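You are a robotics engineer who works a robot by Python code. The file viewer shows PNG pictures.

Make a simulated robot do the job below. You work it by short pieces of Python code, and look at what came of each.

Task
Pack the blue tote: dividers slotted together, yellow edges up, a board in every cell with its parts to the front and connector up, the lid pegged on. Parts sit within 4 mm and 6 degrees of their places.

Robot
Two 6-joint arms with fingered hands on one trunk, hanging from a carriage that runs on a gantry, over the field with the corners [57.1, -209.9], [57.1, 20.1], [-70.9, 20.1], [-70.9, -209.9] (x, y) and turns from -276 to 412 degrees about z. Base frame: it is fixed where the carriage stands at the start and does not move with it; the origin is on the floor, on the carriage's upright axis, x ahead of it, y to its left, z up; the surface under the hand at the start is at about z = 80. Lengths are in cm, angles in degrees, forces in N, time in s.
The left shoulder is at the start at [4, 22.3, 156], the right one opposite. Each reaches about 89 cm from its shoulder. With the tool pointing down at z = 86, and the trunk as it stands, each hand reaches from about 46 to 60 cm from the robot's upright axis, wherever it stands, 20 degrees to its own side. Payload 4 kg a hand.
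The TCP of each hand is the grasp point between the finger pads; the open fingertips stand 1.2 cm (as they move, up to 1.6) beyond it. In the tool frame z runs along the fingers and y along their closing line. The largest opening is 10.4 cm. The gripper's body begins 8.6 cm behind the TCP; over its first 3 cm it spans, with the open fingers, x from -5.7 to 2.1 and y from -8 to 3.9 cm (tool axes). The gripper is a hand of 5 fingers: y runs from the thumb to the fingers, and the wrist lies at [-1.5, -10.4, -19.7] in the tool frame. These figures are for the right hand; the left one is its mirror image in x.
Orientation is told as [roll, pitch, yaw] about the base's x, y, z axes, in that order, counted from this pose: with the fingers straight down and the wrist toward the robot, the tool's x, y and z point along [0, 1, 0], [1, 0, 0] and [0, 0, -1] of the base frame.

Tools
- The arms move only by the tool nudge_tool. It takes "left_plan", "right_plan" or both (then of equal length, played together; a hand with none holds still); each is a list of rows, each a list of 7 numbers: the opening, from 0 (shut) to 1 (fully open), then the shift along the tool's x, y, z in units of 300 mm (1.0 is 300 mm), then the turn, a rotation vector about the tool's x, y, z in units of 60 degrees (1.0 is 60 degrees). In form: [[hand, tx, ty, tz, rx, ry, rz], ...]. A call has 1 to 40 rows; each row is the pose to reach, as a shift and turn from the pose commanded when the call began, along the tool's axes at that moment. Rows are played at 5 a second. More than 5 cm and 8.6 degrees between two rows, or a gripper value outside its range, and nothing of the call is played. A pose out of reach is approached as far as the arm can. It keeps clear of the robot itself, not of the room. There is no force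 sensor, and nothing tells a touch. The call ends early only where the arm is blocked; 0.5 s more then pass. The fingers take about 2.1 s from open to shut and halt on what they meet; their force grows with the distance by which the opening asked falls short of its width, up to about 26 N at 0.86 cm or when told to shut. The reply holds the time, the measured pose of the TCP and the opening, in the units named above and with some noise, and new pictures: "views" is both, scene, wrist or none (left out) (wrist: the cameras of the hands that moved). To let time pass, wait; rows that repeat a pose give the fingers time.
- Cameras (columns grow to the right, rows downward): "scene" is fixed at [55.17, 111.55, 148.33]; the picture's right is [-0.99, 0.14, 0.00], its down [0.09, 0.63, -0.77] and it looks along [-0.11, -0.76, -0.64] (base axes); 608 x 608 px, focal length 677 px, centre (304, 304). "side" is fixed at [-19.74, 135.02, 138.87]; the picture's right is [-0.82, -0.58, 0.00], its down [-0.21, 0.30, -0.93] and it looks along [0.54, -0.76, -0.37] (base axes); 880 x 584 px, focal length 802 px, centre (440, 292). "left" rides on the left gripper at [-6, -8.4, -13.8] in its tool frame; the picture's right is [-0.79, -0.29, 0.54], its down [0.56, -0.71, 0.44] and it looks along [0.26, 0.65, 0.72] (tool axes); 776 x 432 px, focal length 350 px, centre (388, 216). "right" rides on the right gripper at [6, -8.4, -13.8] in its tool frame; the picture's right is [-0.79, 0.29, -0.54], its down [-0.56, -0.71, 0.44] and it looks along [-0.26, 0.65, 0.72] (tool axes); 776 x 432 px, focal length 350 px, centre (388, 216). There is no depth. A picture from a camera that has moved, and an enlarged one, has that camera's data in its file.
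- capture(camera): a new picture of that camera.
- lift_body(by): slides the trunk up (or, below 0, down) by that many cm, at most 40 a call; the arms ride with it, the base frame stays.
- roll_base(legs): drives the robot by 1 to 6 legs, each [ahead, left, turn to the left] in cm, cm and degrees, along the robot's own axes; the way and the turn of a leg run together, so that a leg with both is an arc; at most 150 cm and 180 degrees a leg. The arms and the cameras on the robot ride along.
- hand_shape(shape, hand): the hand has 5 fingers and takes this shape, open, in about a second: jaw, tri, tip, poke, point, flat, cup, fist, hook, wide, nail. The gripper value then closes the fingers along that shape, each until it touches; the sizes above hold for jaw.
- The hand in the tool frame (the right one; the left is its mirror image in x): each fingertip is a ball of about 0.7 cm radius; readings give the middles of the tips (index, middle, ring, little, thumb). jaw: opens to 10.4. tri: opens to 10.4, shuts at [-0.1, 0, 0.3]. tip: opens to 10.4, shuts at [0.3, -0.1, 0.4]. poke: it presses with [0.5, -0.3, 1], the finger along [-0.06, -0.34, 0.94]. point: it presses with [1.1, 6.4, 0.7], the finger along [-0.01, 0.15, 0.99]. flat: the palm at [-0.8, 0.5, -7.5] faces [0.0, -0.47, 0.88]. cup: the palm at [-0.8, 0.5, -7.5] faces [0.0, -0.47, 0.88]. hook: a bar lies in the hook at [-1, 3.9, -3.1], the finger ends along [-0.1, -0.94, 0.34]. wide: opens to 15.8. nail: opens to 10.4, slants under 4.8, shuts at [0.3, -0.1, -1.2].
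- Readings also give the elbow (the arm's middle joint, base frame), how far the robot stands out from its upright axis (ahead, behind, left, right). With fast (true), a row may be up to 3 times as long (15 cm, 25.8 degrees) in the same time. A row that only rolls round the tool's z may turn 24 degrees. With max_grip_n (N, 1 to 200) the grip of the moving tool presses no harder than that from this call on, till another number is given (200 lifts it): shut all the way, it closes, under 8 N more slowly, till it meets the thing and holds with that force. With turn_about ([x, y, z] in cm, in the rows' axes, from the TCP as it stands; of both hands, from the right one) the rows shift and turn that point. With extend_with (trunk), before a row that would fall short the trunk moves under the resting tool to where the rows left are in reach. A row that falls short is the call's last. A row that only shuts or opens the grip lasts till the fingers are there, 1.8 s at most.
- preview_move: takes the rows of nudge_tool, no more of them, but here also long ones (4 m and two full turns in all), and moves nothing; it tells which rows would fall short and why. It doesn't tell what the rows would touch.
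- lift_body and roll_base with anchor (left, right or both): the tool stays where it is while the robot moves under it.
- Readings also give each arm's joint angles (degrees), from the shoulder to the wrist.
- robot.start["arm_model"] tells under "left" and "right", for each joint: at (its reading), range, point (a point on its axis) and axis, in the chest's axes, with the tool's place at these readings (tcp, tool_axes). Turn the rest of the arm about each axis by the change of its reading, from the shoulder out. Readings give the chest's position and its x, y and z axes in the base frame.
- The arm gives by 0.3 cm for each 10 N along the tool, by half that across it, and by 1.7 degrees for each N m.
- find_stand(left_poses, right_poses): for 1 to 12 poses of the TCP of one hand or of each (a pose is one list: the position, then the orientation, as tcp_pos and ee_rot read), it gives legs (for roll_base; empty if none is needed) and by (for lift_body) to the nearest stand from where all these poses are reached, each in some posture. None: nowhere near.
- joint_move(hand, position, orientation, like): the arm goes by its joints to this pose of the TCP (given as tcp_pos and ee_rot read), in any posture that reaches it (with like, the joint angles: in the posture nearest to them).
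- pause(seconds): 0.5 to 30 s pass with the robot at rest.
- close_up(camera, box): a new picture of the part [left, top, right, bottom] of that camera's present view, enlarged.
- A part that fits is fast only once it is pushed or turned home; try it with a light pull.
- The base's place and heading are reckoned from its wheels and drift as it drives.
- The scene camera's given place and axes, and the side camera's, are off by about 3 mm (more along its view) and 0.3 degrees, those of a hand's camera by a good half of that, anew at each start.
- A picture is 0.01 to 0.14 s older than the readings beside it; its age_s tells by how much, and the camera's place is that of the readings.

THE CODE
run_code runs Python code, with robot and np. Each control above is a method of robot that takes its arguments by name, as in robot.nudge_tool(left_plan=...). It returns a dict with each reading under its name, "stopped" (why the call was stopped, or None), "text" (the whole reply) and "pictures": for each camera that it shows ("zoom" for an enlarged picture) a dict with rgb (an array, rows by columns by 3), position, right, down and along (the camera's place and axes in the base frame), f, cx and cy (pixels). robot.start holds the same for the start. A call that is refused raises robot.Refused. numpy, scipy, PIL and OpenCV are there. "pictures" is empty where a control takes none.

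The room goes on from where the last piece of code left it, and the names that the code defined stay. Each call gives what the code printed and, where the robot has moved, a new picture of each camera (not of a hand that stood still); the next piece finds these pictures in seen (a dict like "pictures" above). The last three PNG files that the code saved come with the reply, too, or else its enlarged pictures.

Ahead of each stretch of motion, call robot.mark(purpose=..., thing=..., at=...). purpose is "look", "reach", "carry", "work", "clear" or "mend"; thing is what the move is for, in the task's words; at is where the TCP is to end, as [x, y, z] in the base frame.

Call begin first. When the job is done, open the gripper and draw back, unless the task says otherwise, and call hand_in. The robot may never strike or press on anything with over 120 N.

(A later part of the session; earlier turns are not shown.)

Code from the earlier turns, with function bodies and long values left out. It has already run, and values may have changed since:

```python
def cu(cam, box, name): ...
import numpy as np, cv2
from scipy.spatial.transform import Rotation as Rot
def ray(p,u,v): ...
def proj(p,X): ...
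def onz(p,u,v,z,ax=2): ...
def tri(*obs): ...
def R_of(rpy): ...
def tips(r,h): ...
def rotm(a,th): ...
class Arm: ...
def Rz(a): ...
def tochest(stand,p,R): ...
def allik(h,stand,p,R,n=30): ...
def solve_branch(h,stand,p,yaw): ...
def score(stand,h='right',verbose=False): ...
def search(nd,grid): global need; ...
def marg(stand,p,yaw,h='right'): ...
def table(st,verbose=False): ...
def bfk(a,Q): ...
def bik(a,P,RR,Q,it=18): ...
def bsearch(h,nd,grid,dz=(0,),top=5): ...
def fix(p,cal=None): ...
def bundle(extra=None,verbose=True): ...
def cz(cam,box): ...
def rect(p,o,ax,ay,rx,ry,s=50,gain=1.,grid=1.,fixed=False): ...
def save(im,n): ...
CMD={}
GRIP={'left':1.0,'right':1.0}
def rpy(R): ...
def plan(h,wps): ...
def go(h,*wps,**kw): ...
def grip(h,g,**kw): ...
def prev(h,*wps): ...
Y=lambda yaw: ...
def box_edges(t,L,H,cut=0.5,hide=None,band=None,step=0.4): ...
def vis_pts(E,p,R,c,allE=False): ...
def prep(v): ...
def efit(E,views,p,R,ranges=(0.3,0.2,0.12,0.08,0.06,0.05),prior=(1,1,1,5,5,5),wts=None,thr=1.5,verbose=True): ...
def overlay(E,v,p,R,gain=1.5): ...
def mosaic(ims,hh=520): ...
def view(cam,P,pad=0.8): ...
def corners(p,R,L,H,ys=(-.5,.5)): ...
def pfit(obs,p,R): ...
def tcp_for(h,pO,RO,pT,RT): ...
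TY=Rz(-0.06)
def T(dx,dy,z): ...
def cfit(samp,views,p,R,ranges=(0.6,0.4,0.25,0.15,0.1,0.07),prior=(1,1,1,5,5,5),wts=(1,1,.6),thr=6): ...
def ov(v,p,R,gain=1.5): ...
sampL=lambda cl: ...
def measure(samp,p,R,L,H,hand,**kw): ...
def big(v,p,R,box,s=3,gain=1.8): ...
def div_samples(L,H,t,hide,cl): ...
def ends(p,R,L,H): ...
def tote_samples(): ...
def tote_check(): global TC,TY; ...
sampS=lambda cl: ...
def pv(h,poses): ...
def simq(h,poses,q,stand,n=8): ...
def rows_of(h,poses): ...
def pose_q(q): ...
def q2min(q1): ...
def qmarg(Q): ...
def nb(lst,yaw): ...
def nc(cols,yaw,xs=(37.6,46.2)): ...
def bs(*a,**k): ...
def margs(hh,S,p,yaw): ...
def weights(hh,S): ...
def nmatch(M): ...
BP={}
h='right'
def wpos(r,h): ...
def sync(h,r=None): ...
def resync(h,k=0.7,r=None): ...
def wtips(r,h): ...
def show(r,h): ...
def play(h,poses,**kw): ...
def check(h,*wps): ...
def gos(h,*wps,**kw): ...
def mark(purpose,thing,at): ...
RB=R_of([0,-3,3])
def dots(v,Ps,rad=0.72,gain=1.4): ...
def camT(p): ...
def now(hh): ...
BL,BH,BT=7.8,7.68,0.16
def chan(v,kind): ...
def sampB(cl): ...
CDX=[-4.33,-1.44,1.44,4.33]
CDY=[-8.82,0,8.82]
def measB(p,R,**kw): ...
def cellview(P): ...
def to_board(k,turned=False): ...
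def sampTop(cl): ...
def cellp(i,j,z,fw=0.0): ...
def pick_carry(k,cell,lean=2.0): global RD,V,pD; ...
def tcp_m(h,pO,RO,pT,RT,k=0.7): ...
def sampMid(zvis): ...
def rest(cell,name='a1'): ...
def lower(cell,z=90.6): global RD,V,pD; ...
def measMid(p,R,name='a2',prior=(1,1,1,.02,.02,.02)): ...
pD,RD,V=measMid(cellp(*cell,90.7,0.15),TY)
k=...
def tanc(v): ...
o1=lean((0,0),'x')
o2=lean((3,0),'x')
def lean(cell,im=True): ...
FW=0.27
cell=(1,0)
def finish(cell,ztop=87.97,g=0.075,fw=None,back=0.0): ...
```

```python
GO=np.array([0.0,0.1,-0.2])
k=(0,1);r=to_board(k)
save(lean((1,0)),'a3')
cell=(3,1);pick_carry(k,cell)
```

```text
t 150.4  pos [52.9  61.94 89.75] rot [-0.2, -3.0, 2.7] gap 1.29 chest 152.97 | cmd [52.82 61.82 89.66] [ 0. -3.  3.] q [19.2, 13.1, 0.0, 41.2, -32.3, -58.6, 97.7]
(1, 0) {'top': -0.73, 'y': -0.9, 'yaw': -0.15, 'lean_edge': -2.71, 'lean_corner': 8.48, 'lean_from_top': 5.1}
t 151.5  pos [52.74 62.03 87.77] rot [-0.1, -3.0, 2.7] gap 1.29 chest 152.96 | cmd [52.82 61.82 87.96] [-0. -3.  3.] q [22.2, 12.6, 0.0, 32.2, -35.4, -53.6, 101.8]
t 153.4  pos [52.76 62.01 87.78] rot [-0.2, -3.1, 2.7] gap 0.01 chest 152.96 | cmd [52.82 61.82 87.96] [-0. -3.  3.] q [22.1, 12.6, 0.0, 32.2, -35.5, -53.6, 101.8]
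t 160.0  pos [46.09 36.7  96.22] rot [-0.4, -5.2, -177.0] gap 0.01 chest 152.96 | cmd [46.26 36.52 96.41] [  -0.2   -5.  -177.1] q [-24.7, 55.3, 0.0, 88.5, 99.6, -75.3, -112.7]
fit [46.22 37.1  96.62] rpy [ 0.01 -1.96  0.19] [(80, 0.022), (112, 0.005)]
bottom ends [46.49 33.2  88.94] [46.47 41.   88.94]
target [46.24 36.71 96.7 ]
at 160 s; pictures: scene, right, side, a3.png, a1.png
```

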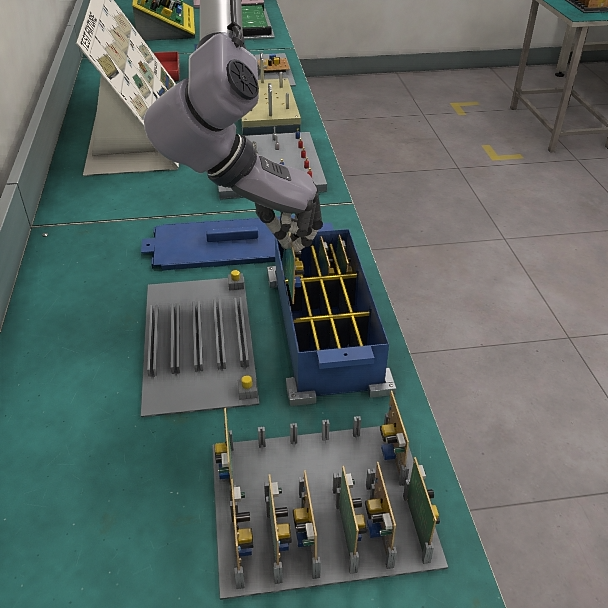

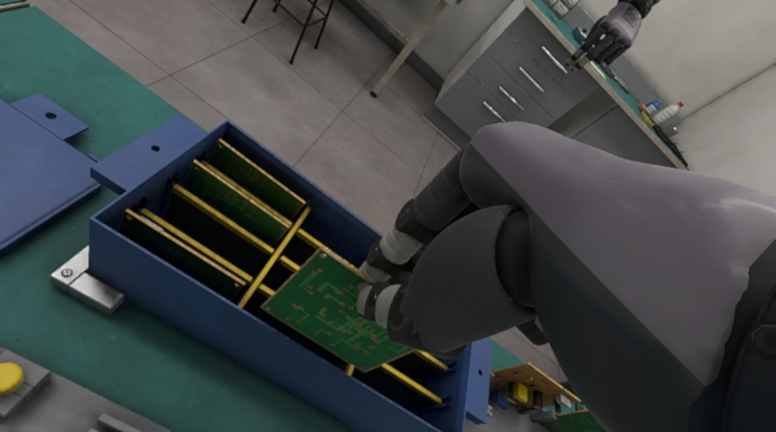

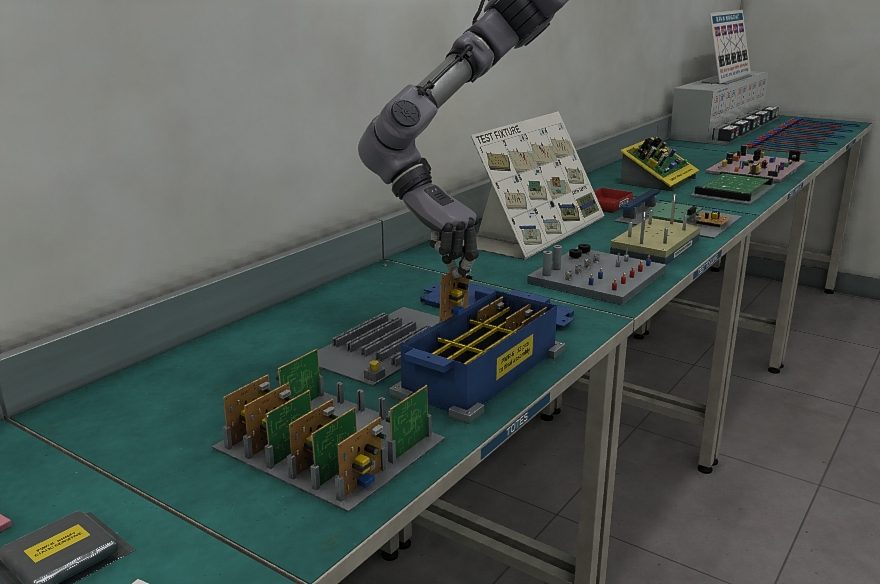

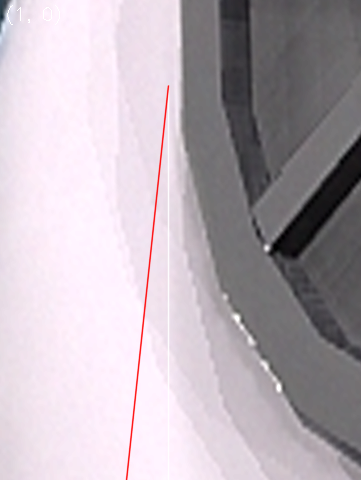

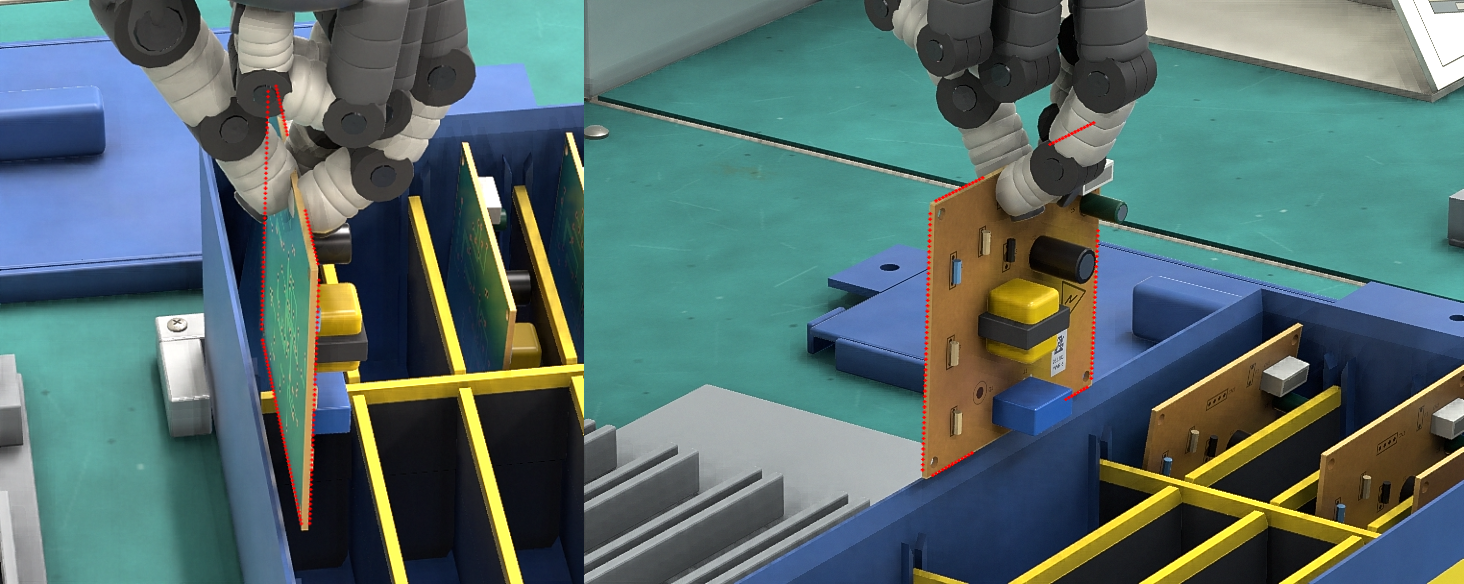

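```python
save(np.hstack([lean((0,0)),lean((1,0))]),'a3')
def tilted(cell,ztop,foot,tilt):
    R=TY@Rot.from_euler('y',tilt,degrees=True).as_matrix();return cellp(*cell,ztop,-foot-BH*np.sin(np.radians(tilt))),R
pT,RT=tilted(cell,91.3,-0.3,1.0)
gos(h,dict(tcp_m(h,pD,RD,cellp(*cell,96.2,0.1),TY,k=0.5),v=0.45,r=0.15),dict(tcp_m(h,pD,RD,pT,RT,k=0.5),v=1.3))
pD,RD,V=measMid(pT,RT);print(pT)
def edge_lean(p,R,zvis):
    v=view('scene',[p+R@[0,3.9,-zvis/2]],4.0);f=fix(v);a=cv2.GaussianBlur(v['rgb'].astype(np.float32),(0,0),0.6);rg=(a[...,0]-a[...,1])/(a[...,0]+a[...,1]+10)
    zs=np.arange(0.7,zvis,0.08);xs=np.arange(-.25,.35,0.01);ed=[]
    for z in zs:
        uv=(proj(f,p+R@[0,3.9,-z]+np.outer(xs,[1,0,0]))-0.5).astype(np.float32)
        g=-np.gradient(np.convolve(cv2.remap(rg,uv[None,:,0],uv[None,:,1],cv2.INTER_LINEAR)[0],np.ones(5)/5,'same'));g[:3]=0;g[-3:]=0;ed.append(xs[g.argmax()]-0.08)
    ed=np.array(ed);ok=np.ones(len(zs),bool)
    for it in range(4):
        d=np.polyfit(zs[ok],ed[ok],1);e=abs(np.polyval(d,zs)-ed);ok=e<max(0.015,2.5*np.median(e))
    print('edge vs model: top %.2f foot %.2f  (%d pts)'%(d[1],d[1]+d[0]*BH,ok.sum()));return d[1],d[1]+d[0]*BH
edge_lean(pD,RD,4.8)
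```

```text
(0, 0) {'top': -0.73, 'y': -0.06, 'yaw': -0.79, 'lean_edge': 4.98, 'lean_corner': 6.65, 'lean_from_top': 5.11}
(1, 0) {'top': -0.73, 'y': 0.04, 'yaw': -0.15, 'lean_edge': 4.34, 'lean_corner': 5.81, 'lean_from_top': 5.11}
t 161.8  pos [46.17 36.42 90.92] rot [-0.4, -7.7, -177.5] gap 0.01 chest 152.96 | cmd [46.07 36.23 91.  ] [  -0.3   -8.  -177.4] q [-14.8, 44.6, 0.0, 72.9, 91.9, -82.8, -121.5]
fit [46.06 36.77 91.18] rpy [ 0.    1.   -0.06] [(44, 0.023), (43, 0.009)]
bottom ends [45.92 32.87 83.5 ] [45.93 40.67 83.5 ]
[46.13 36.71 91.3 ]
edge vs model: top 0.03 foot 0.09  (51 pts)
at 162 s; pictures: scene, right, side, a3.png, a2.png
```

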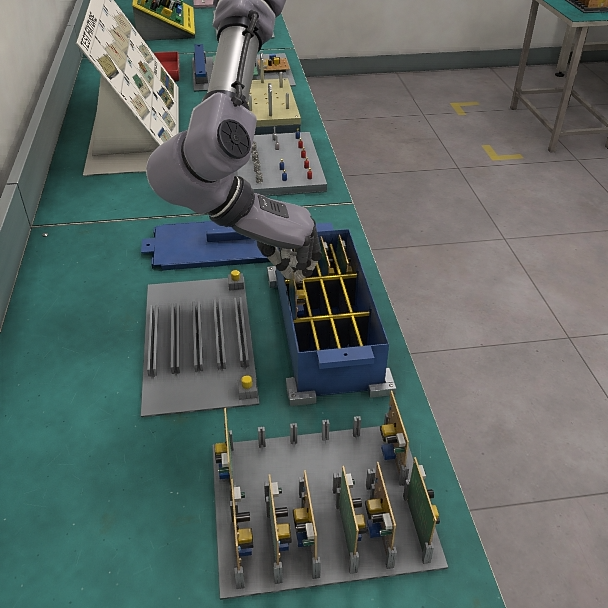

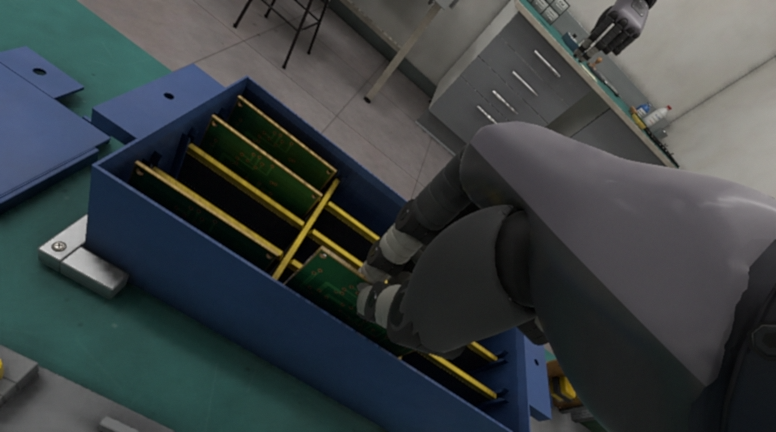

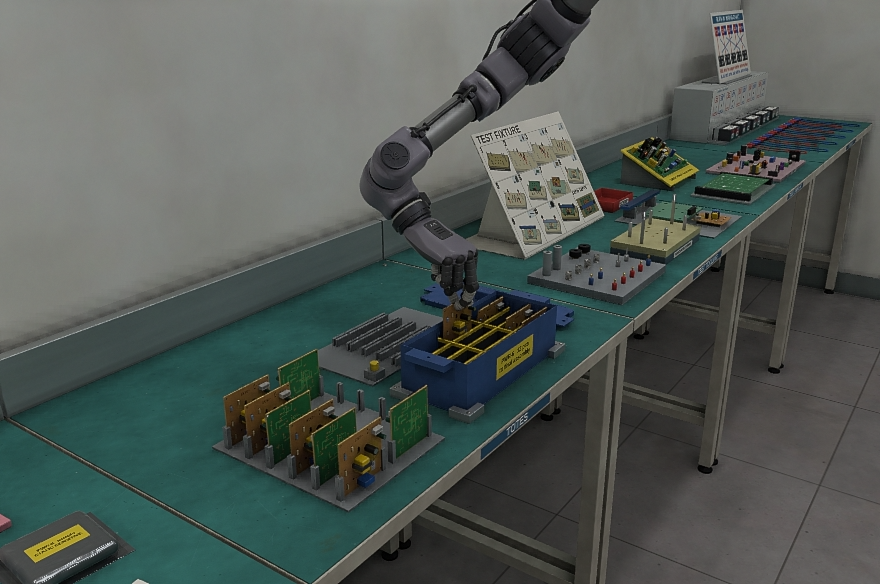

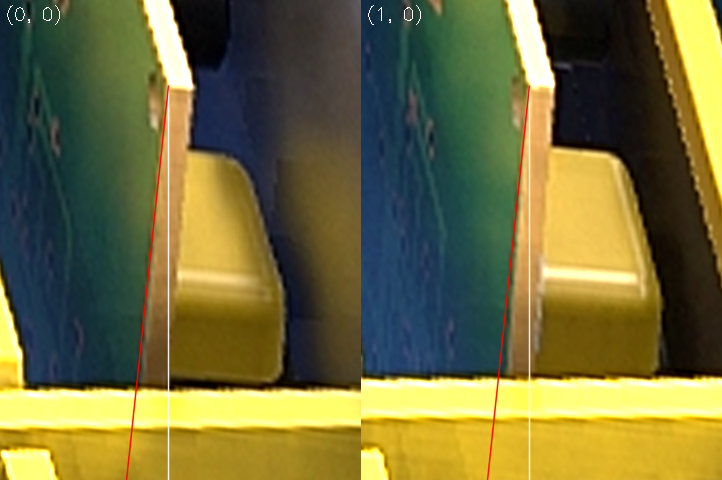

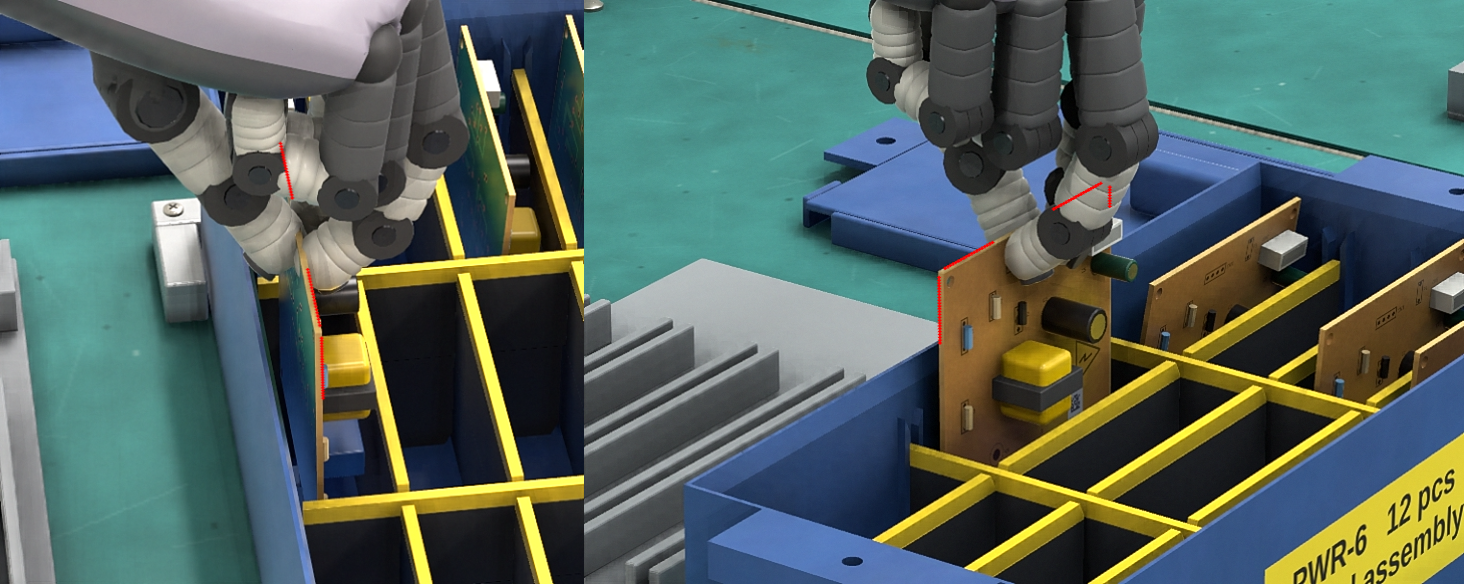

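```python
RD=RD@Rot.from_euler('y',-0.45,degrees=True).as_matrix();pD=pD+[0.03,0,0]
pT,RT=tilted(cell,90.05,-0.42,1.7)
r=gos(h,dict(tcp_for(h,pD,RD,pT,RT),v=0.6))
pD,RD,V=measMid(pT,RT);print(pT);edge_lean(pD,RD,3.8)
mark('clear','board',CMD[h][0]+[0,0,3])
r=grip(h,0.3)
save(lean(cell),'a3');V=cellview(cellp(*cell,88.0));save(np.clip(mosaic([v['rgb'] for v in V],584)*1.4,0,255).astype(np.uint8),'a1')
```

```text
t 162.9  pos [46.1  36.2  89.76] rot [-0.2, -9.1, -177.3] gap 0.01 chest 152.96 | cmd [46.09 36.18 89.87] [  -0.3   -9.1 -177.4] q [-11.7, 42.5, 0.0, 67.6, 90.4, -85.2, -124.5]
fit [45.98 36.73 90.1 ] rpy [-0.    1.7  -0.06] [(43, 0.031), (43, 0.016)]
bottom ends [45.74 32.83 82.42] [45.75 40.63 82.42]
[46.1  36.71 90.05]
edge vs model: top 0.05 foot 0.04  (39 pts)
t 164.6  pos [46.13 36.23 89.8 ] rot [-0.2, -9.1, -177.3] gap 3.11 chest 152.96 | cmd [46.09 36.18 89.87] [  -0.3   -9.1 -177.4] q [-11.7, 42.6, 0.0, 67.7, 90.4, -85.1, -124.4]
(3, 1) {'top': -1.03, 'y': 0.04, 'yaw': -0.13, 'lean_edge': 10.9, 'lean_corner': 12.98, 'lean_from_top': 9.57}
at 165 s; pictures: scene, right, side, a2.png, a3.png, a1.png
```

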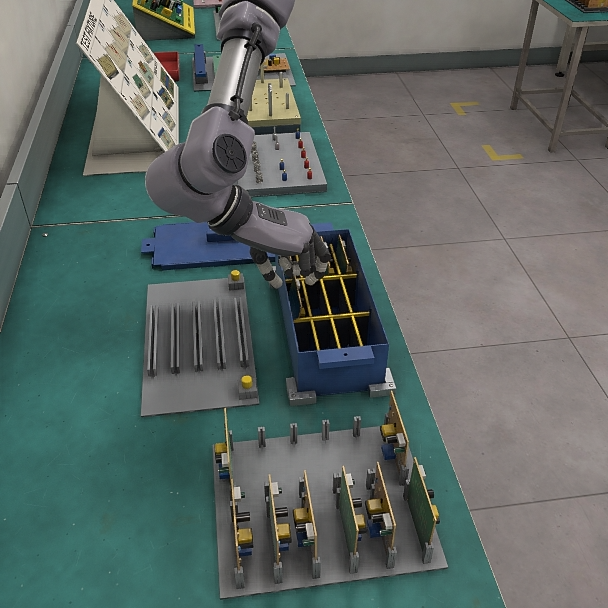

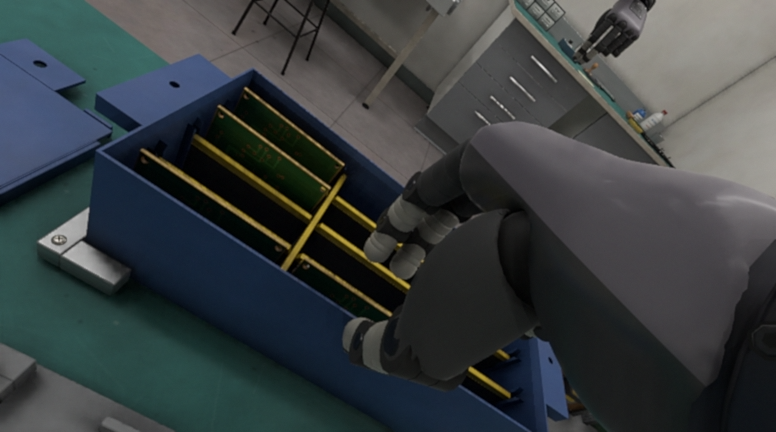

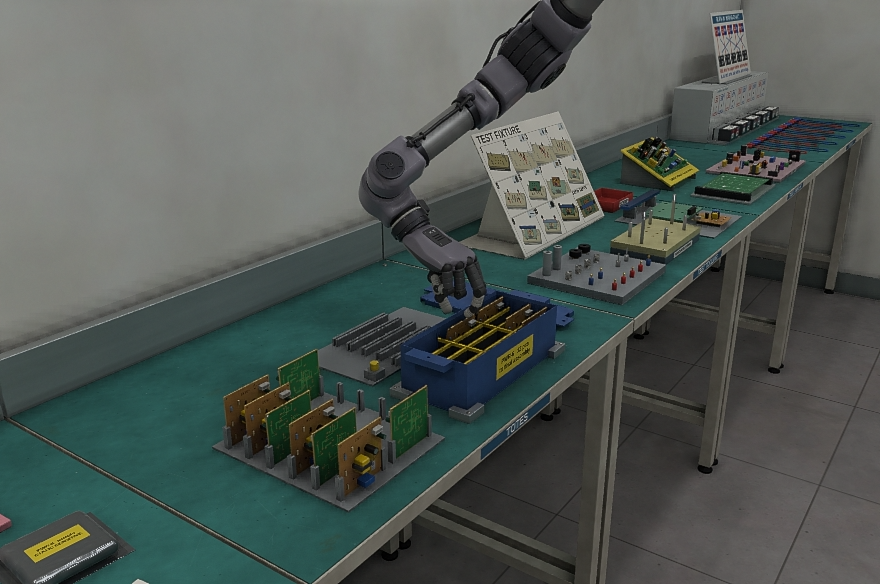

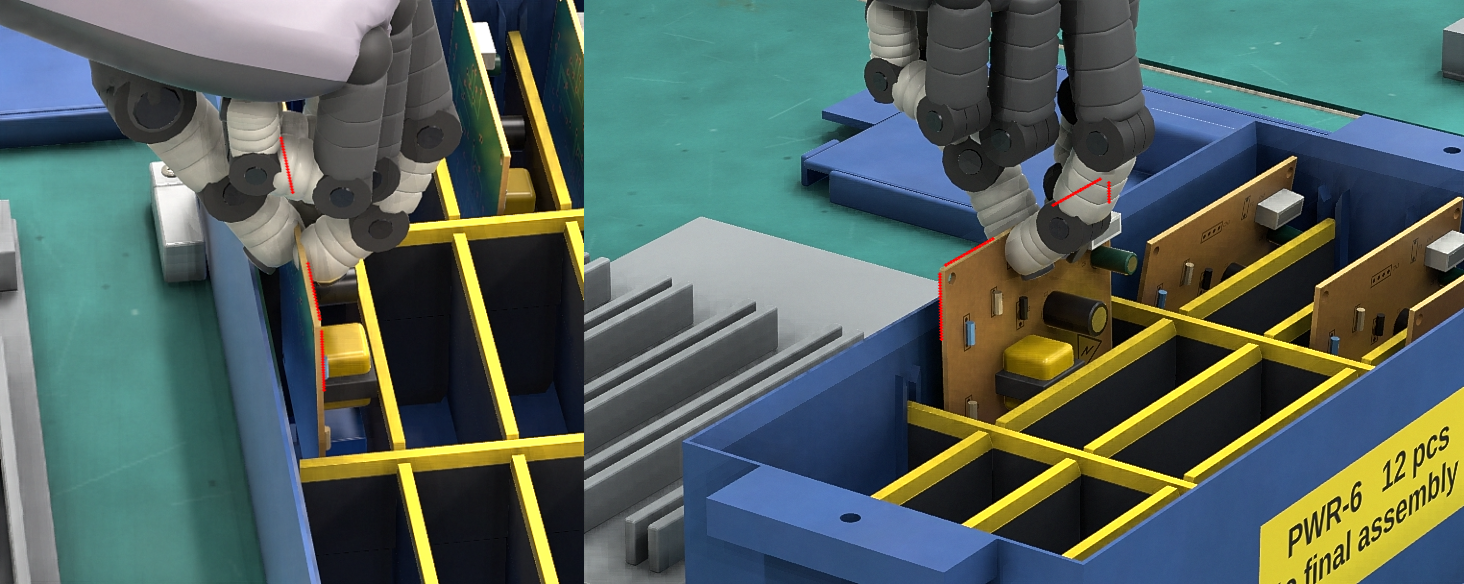

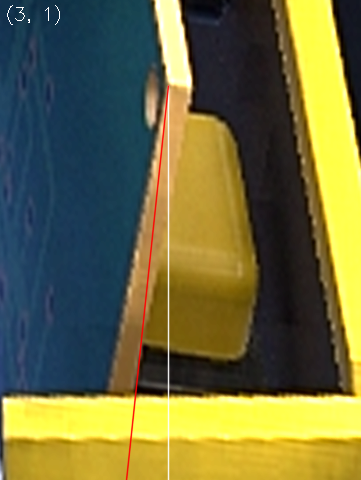

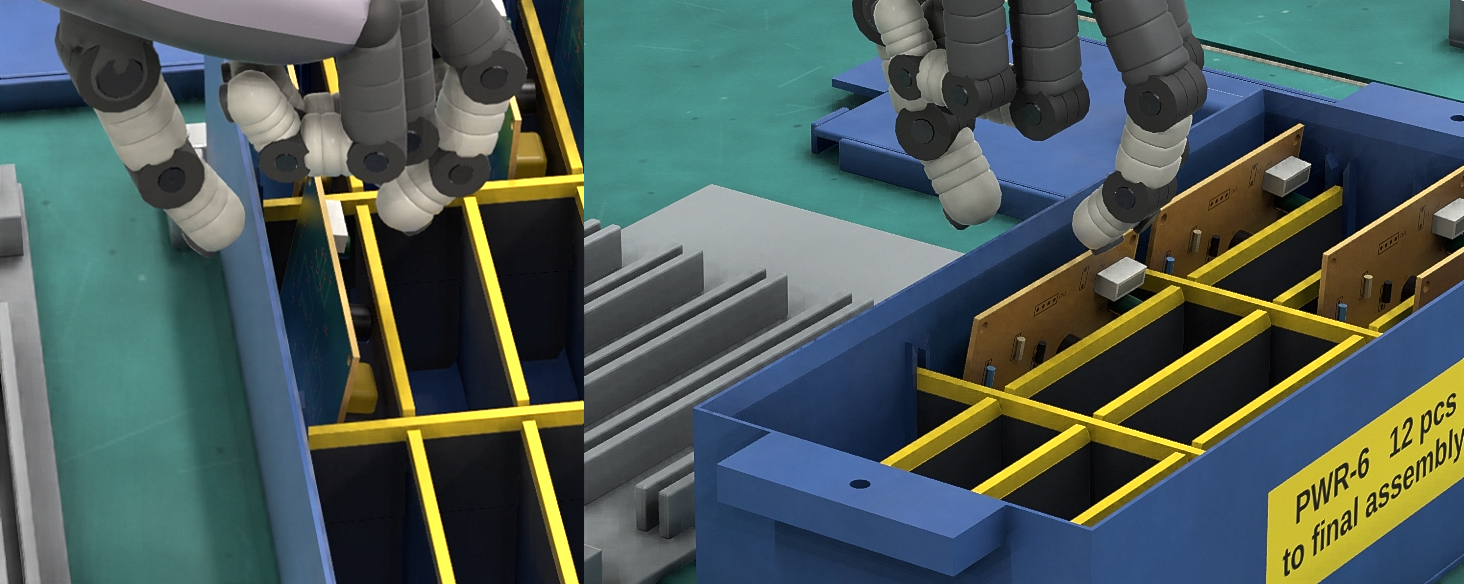

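```python
def to_board(k,turned=False,up=3.6):
    P=BP[k];p,R=CMD[h];mark('reach','board',P+GO)
    z=max(p[2]+up,91.2)
    wp=[dict(p=[p[0],p[1],z],v=1.8,r=1.0),dict(p=P+GO+[0,0,3.8],R=RB,g=0.13,v=4,r=1.2),dict(p=P+GO+[0,0,1.7],v=1.5)]
    if turned: wp.insert(1,dict(p=np.r_[(p+P)[:2]/2,z+0.3],R=R_of([0,-4,93]),g=0.13,v=4,r=5))
    return gos(h,*wp)
GO=np.array([0.0,0.05,-0.22])
k=(0,0);r=to_board(k,turned=True,up=1.6)
cell=(2,0);pick_carry(k,cell,lean=4.0)
```

```text
t 170.3  pos [56.75 61.8  89.77] rot [0.1, -3.1, 3.1] gap 1.4 chest 152.97 | cmd [56.81 61.75 89.64] [-0. -3.  3.] q [22.0, 16.5, 0.0, 34.5, -30.5, -53.1, 97.0]
t 171.5  pos [56.76 61.68 87.81] rot [0.2, -3.1, 3.1] gap 1.4 chest 152.96 | cmd [56.81 61.75 87.94] [-0. -3.  3.] q [26.3, 15.9, 0.0, 22.9, -35.2, -46.7, 102.3]
t 172.6  pos [56.75 61.66 87.79] rot [0.1, -3.1, 3.1] gap 0.0 chest 152.96 | cmd [56.81 61.75 87.94] [-0. -3.  3.] q [26.3, 15.9, 0.0, 22.8, -35.2, -46.7, 102.3]
t 179.3  pos [43.25 28.03 96.37] rot [-0.4, -7.0, -176.8] gap 0.0 chest 152.96 | cmd [43.35 27.89 96.4 ] [  -0.2   -7.  -177. ] q [-45.3, 64.0, 0.0, 97.9, 111.5, -58.9, -119.8]
fit [43.24 28.25 96.68] rpy [ 1.04 -0.4   0.31] [(98, 0.016), (103, 0.007)]
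bottom ends [43.32 24.49 88.93] [43.28 32.29 89.07]
target [43.34 27.9  96.7 ]
at 179 s; pictures: scene, right, side, a1.png
```

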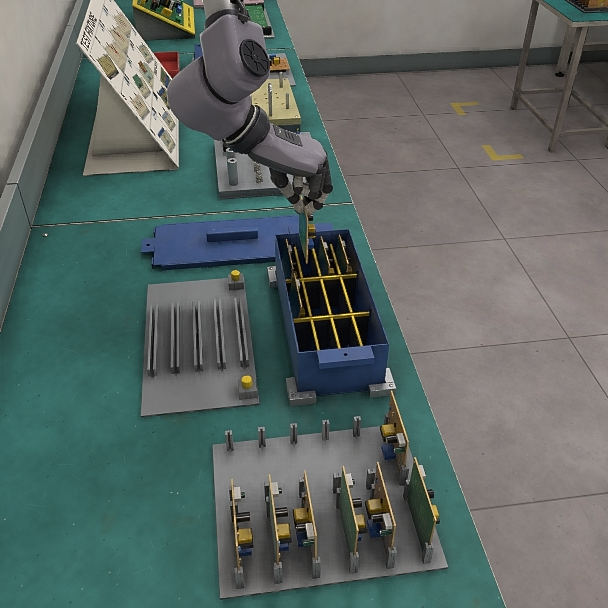

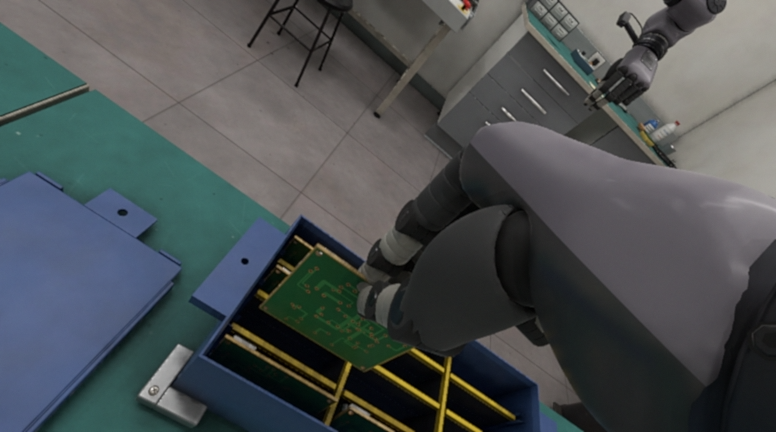

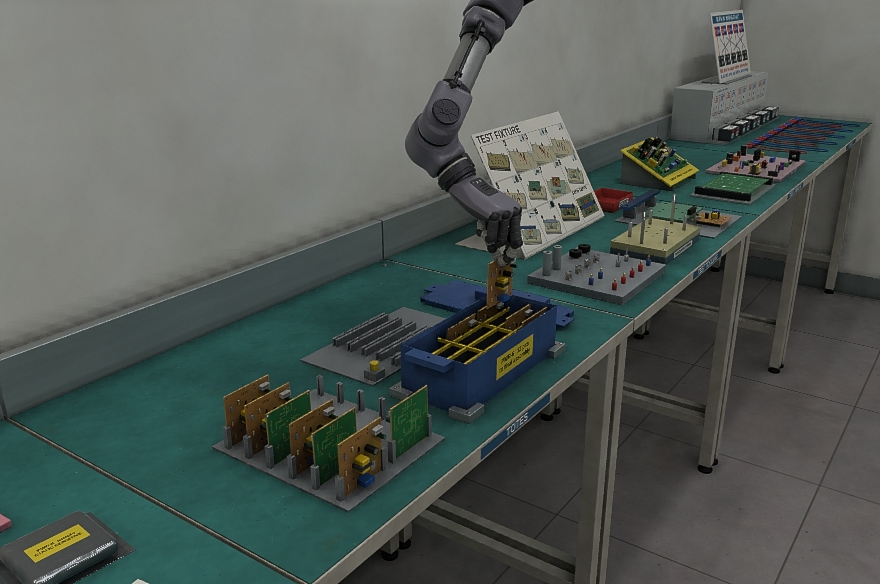

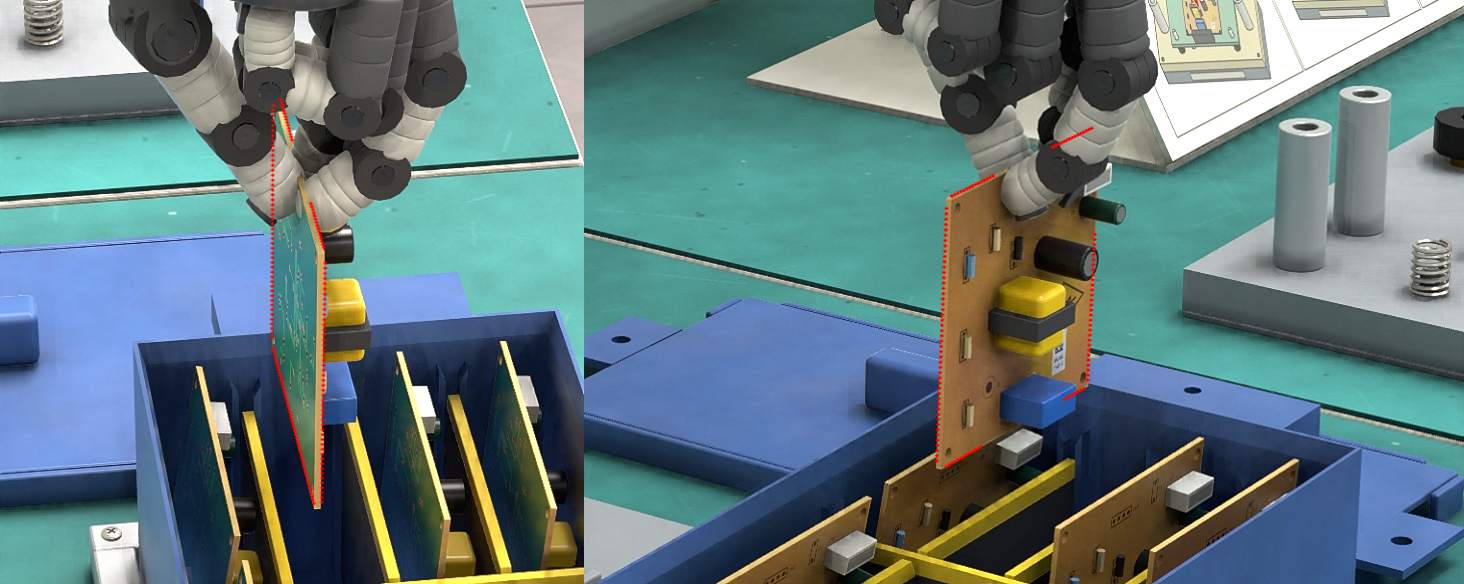

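```python
import inspect
print(cell,pD,rpy(RD),CMD,GRIP)
```

```text
(2, 0) [43.24 28.25 96.68] [179.6   -1.04  90.31] {'left': [array([40.79, 32.3 , 87.51]), array([[ 0.99, -0.1 ,  0.04],
       [-0.1 , -0.99, -0.1 ],
       [ 0.05,  0.09, -0.99]])], 'right': [array([43.35, 27.89, 96.4 ]), array([[ 0.05, -0.99, -0.12],
       [-1.  , -0.05, -0.  ],
       [-0.  ,  0.12, -0.99]])]} {'left': 0.075, 'right': 0.0}
at 179 s; pictures: none, as the robot has not moved
```

```python
lower(cell)
```

```text
t 181.1  pos [43.32 27.75 90.21] rot [0.8, -7.4, -177.6] gap 0.0 chest 152.97 | cmd [43.31 27.69 90.31] [   0.8   -7.5 -177.5] q [-31.9, 47.9, 0.0, 84.2, 97.2, -72.2, -121.9]
fit [43.29 28.12 90.61] rpy [-0.   -0.   -0.06] [(47, 0.025), (42, 0.011)]
bottom ends [43.29 24.22 82.93] [43.29 32.02 82.93]
target [43.27 27.96 90.6 ]
at 181 s; pictures: scene, right, side, a2.png
```

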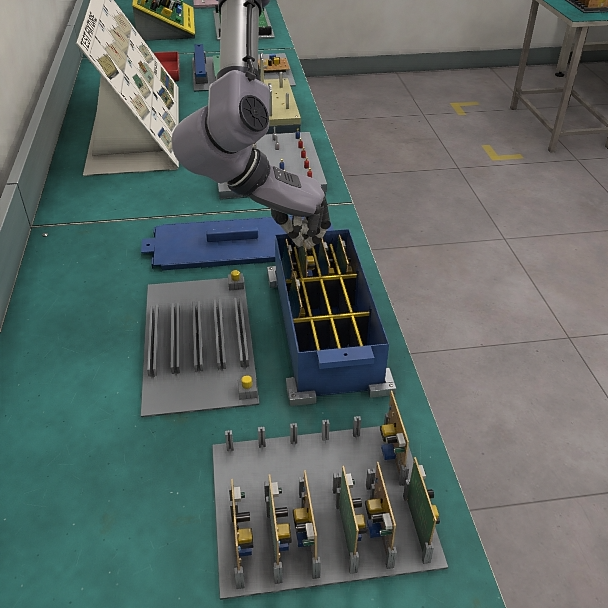

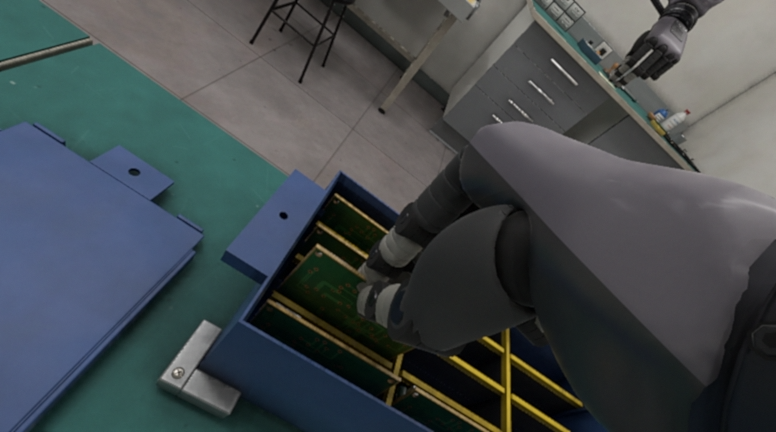

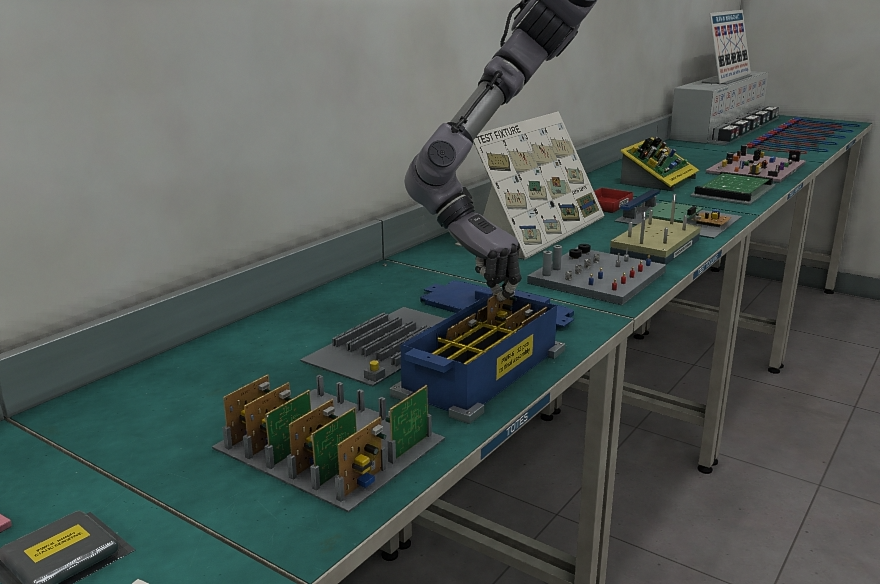

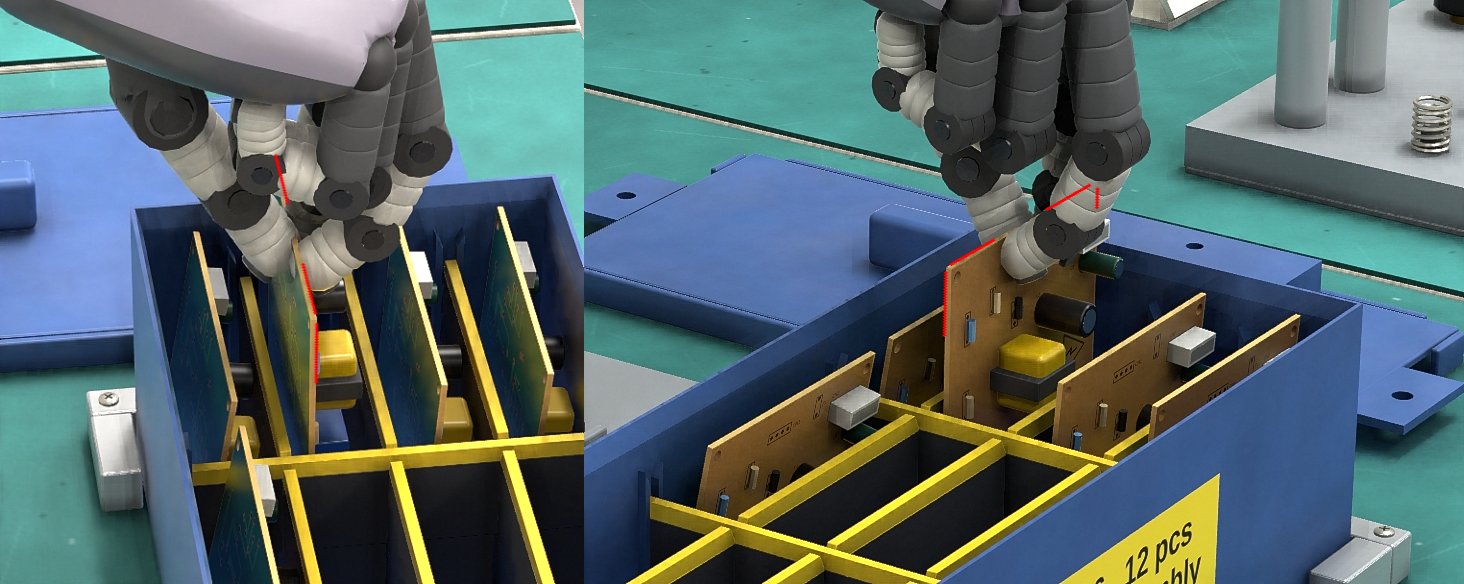

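```python
finish(cell)
r=to_board((0,5),turned=True)
save(lean((2,0)),'a2')
print(wtips(r,h),BP[(0,5)])
V=[view(c,[BP[(0,5)]],4.5) for c in('scene','side')]
save(mosaic([dots(v,[BP[(0,5)]]) for v in V],584),'a1')
```

```text
t 182.6  pos [43.15 27.66 87.56] rot [0.9, -7.4, -177.6] gap 0.0 chest 152.98 | cmd [43.14 27.47 87.67] [   0.8   -7.5 -177.5] q [-27.2, 43.0, 0.0, 77.5, 92.8, -74.9, -125.2]
fit [43.11 28.   88.06] rpy [-0.   -0.   -0.06] [(35, 0.032), (36, 0.014)]
wanted [43.12 27.9  88.01]
t 184.0  pos [43.2  27.6  87.59] rot [0.8, -7.4, -177.6] gap 0.79 chest 152.96 | cmd [43.14 27.47 87.67] [   0.8   -7.5 -177.5] q [-27.1, 42.9, 0.0, 77.4, 92.6, -75.0, -125.2]
t 190.3  pos [36.75 61.81 89.62] rot [0.3, -2.9, 3.1] gap 1.24 chest 152.96 | cmd [36.79 61.78 89.64] [-0. -3.  3.] q [12.3, -2.5, 0.0, 54.3, -45.6, -69.7, 102.8]
(2, 0) {'top': -0.58, 'y': 0.0, 'yaw': 0.86, 'lean_edge': 2.91, 'lean_corner': 4.5, 'lean_from_top': 2.82}
[[37.99 62.63 89.41]
 [38.23 60.85 89.25]
 [35.93 59.21 95.06]
 [35.64 57.51 95.72]
 [35.32 61.76 89.26]] [36.79 61.73 88.16]
at 190 s; pictures: scene, right, side, a3.png, a2.png, a1.png
```

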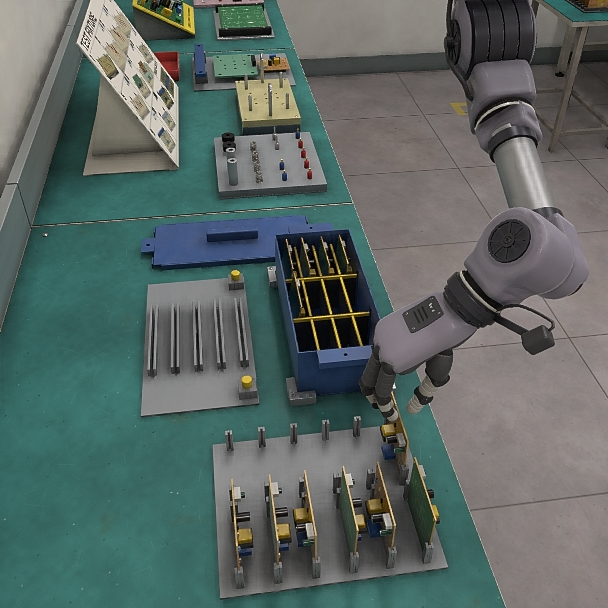

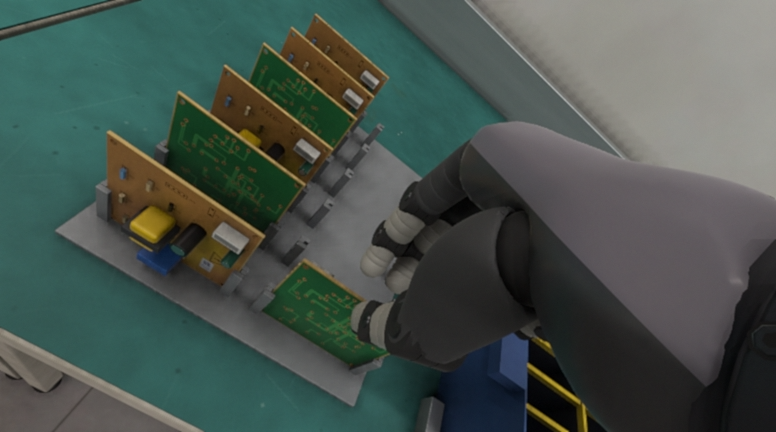

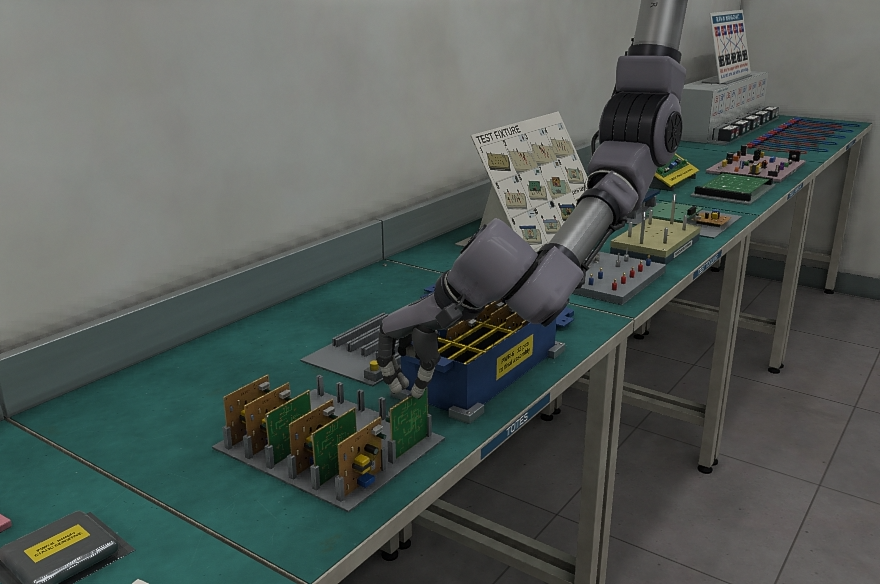

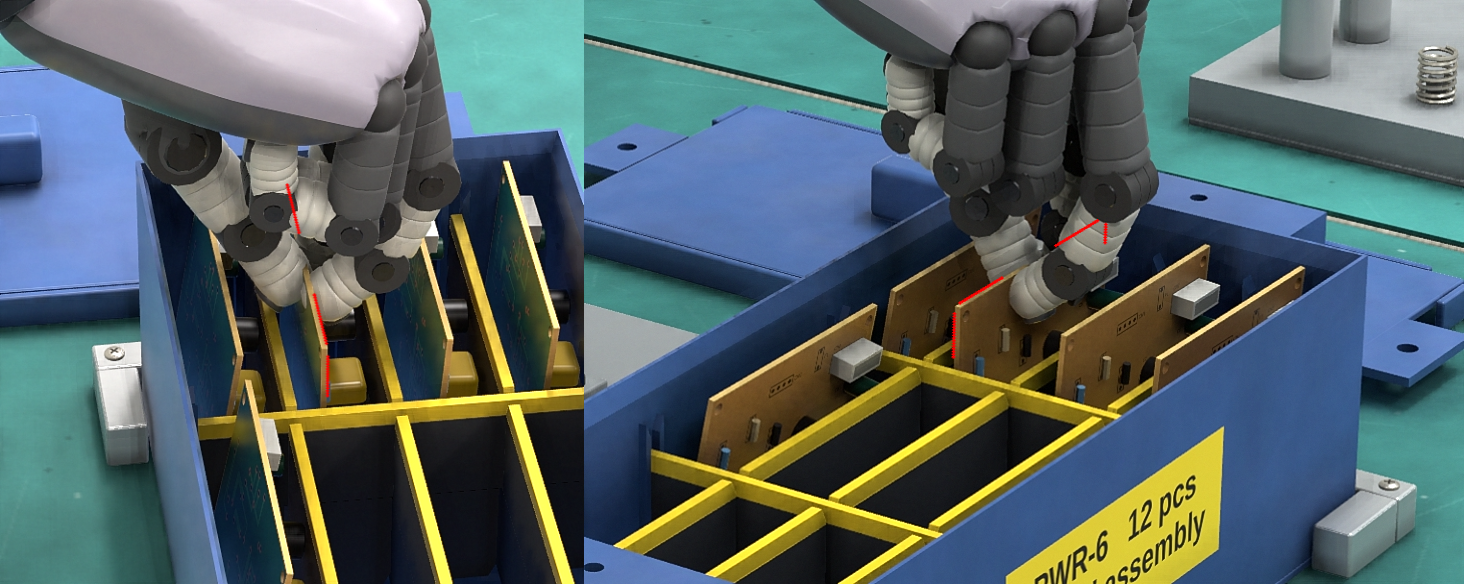

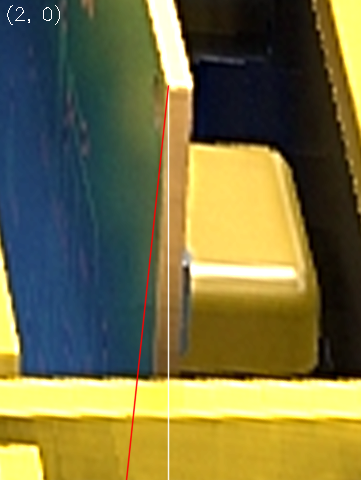

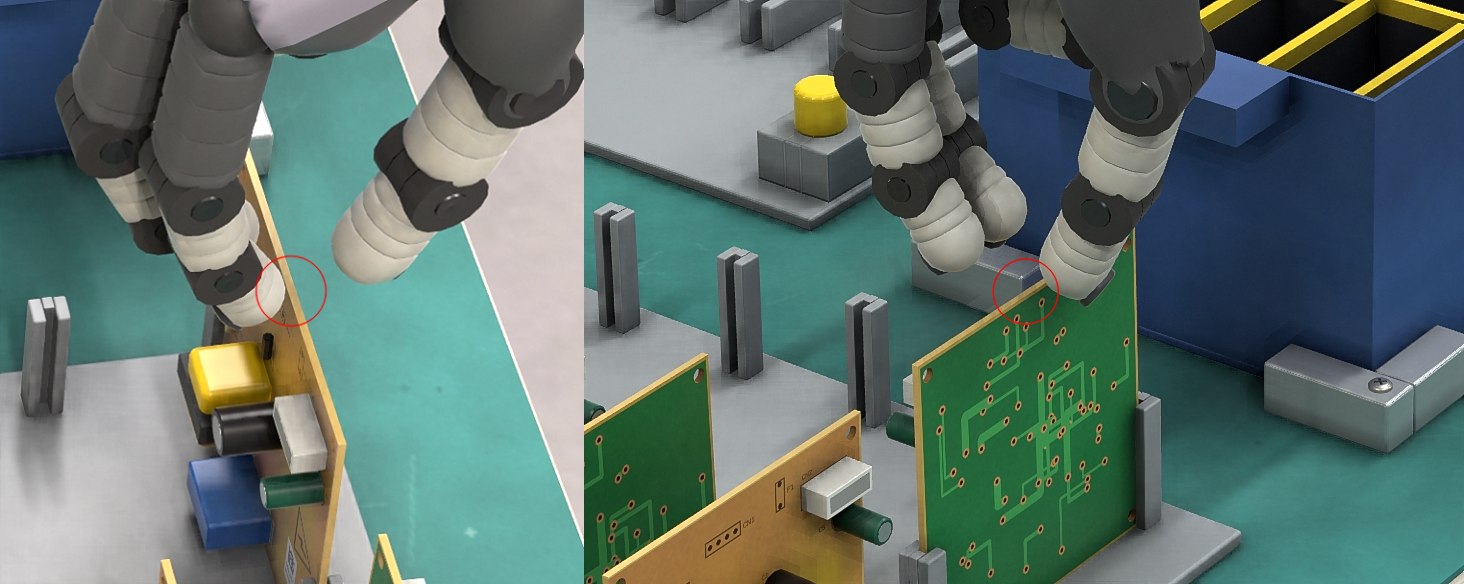

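```python
cell=(3,2)
print(CDX,CDY,FW)
pick_carry((0,5),cell,lean=4.0)
```

```text
[-4.33, -1.44, 1.44, 4.33] [-8.82, 0, 8.82] 0.27
t 191.4  pos [36.77 61.85 87.99] rot [0.2, -2.9, 3.1] gap 1.24 chest 152.96 | cmd [36.79 61.78 87.94] [-0. -3.  3.] q [13.7, -2.3, 0.0, 48.9, -46.5, -66.9, 105.7]
t 192.5  pos [36.79 61.83 87.98] rot [0.1, -2.8, 3.1] gap 0.0 chest 152.96 | cmd [36.79 61.78 87.94] [-0. -3.  3.] q [13.8, -2.2, 0.0, 48.7, -46.5, -66.8, 105.8]
t 199.3  pos [46.28 45.56 96.47] rot [0.1, -6.9, -177.1] gap 0.0 chest 152.96 | cmd [46.24 45.46 96.5 ] [  -0.2   -6.9 -177. ] q [-2.4, 44.2, 0.0, 74.4, 87.4, -91.3, -111.0]
fit [46.04 45.86 96.64] rpy [-0.11  1.69 -0.82] [(77, 0.03), (115, 0.006)]
bottom ends [45.76 41.95 88.97] [45.87 49.75 88.96]
target [46.25 45.53 96.7 ]
at 199 s; pictures: scene, right, side, a1.png
```

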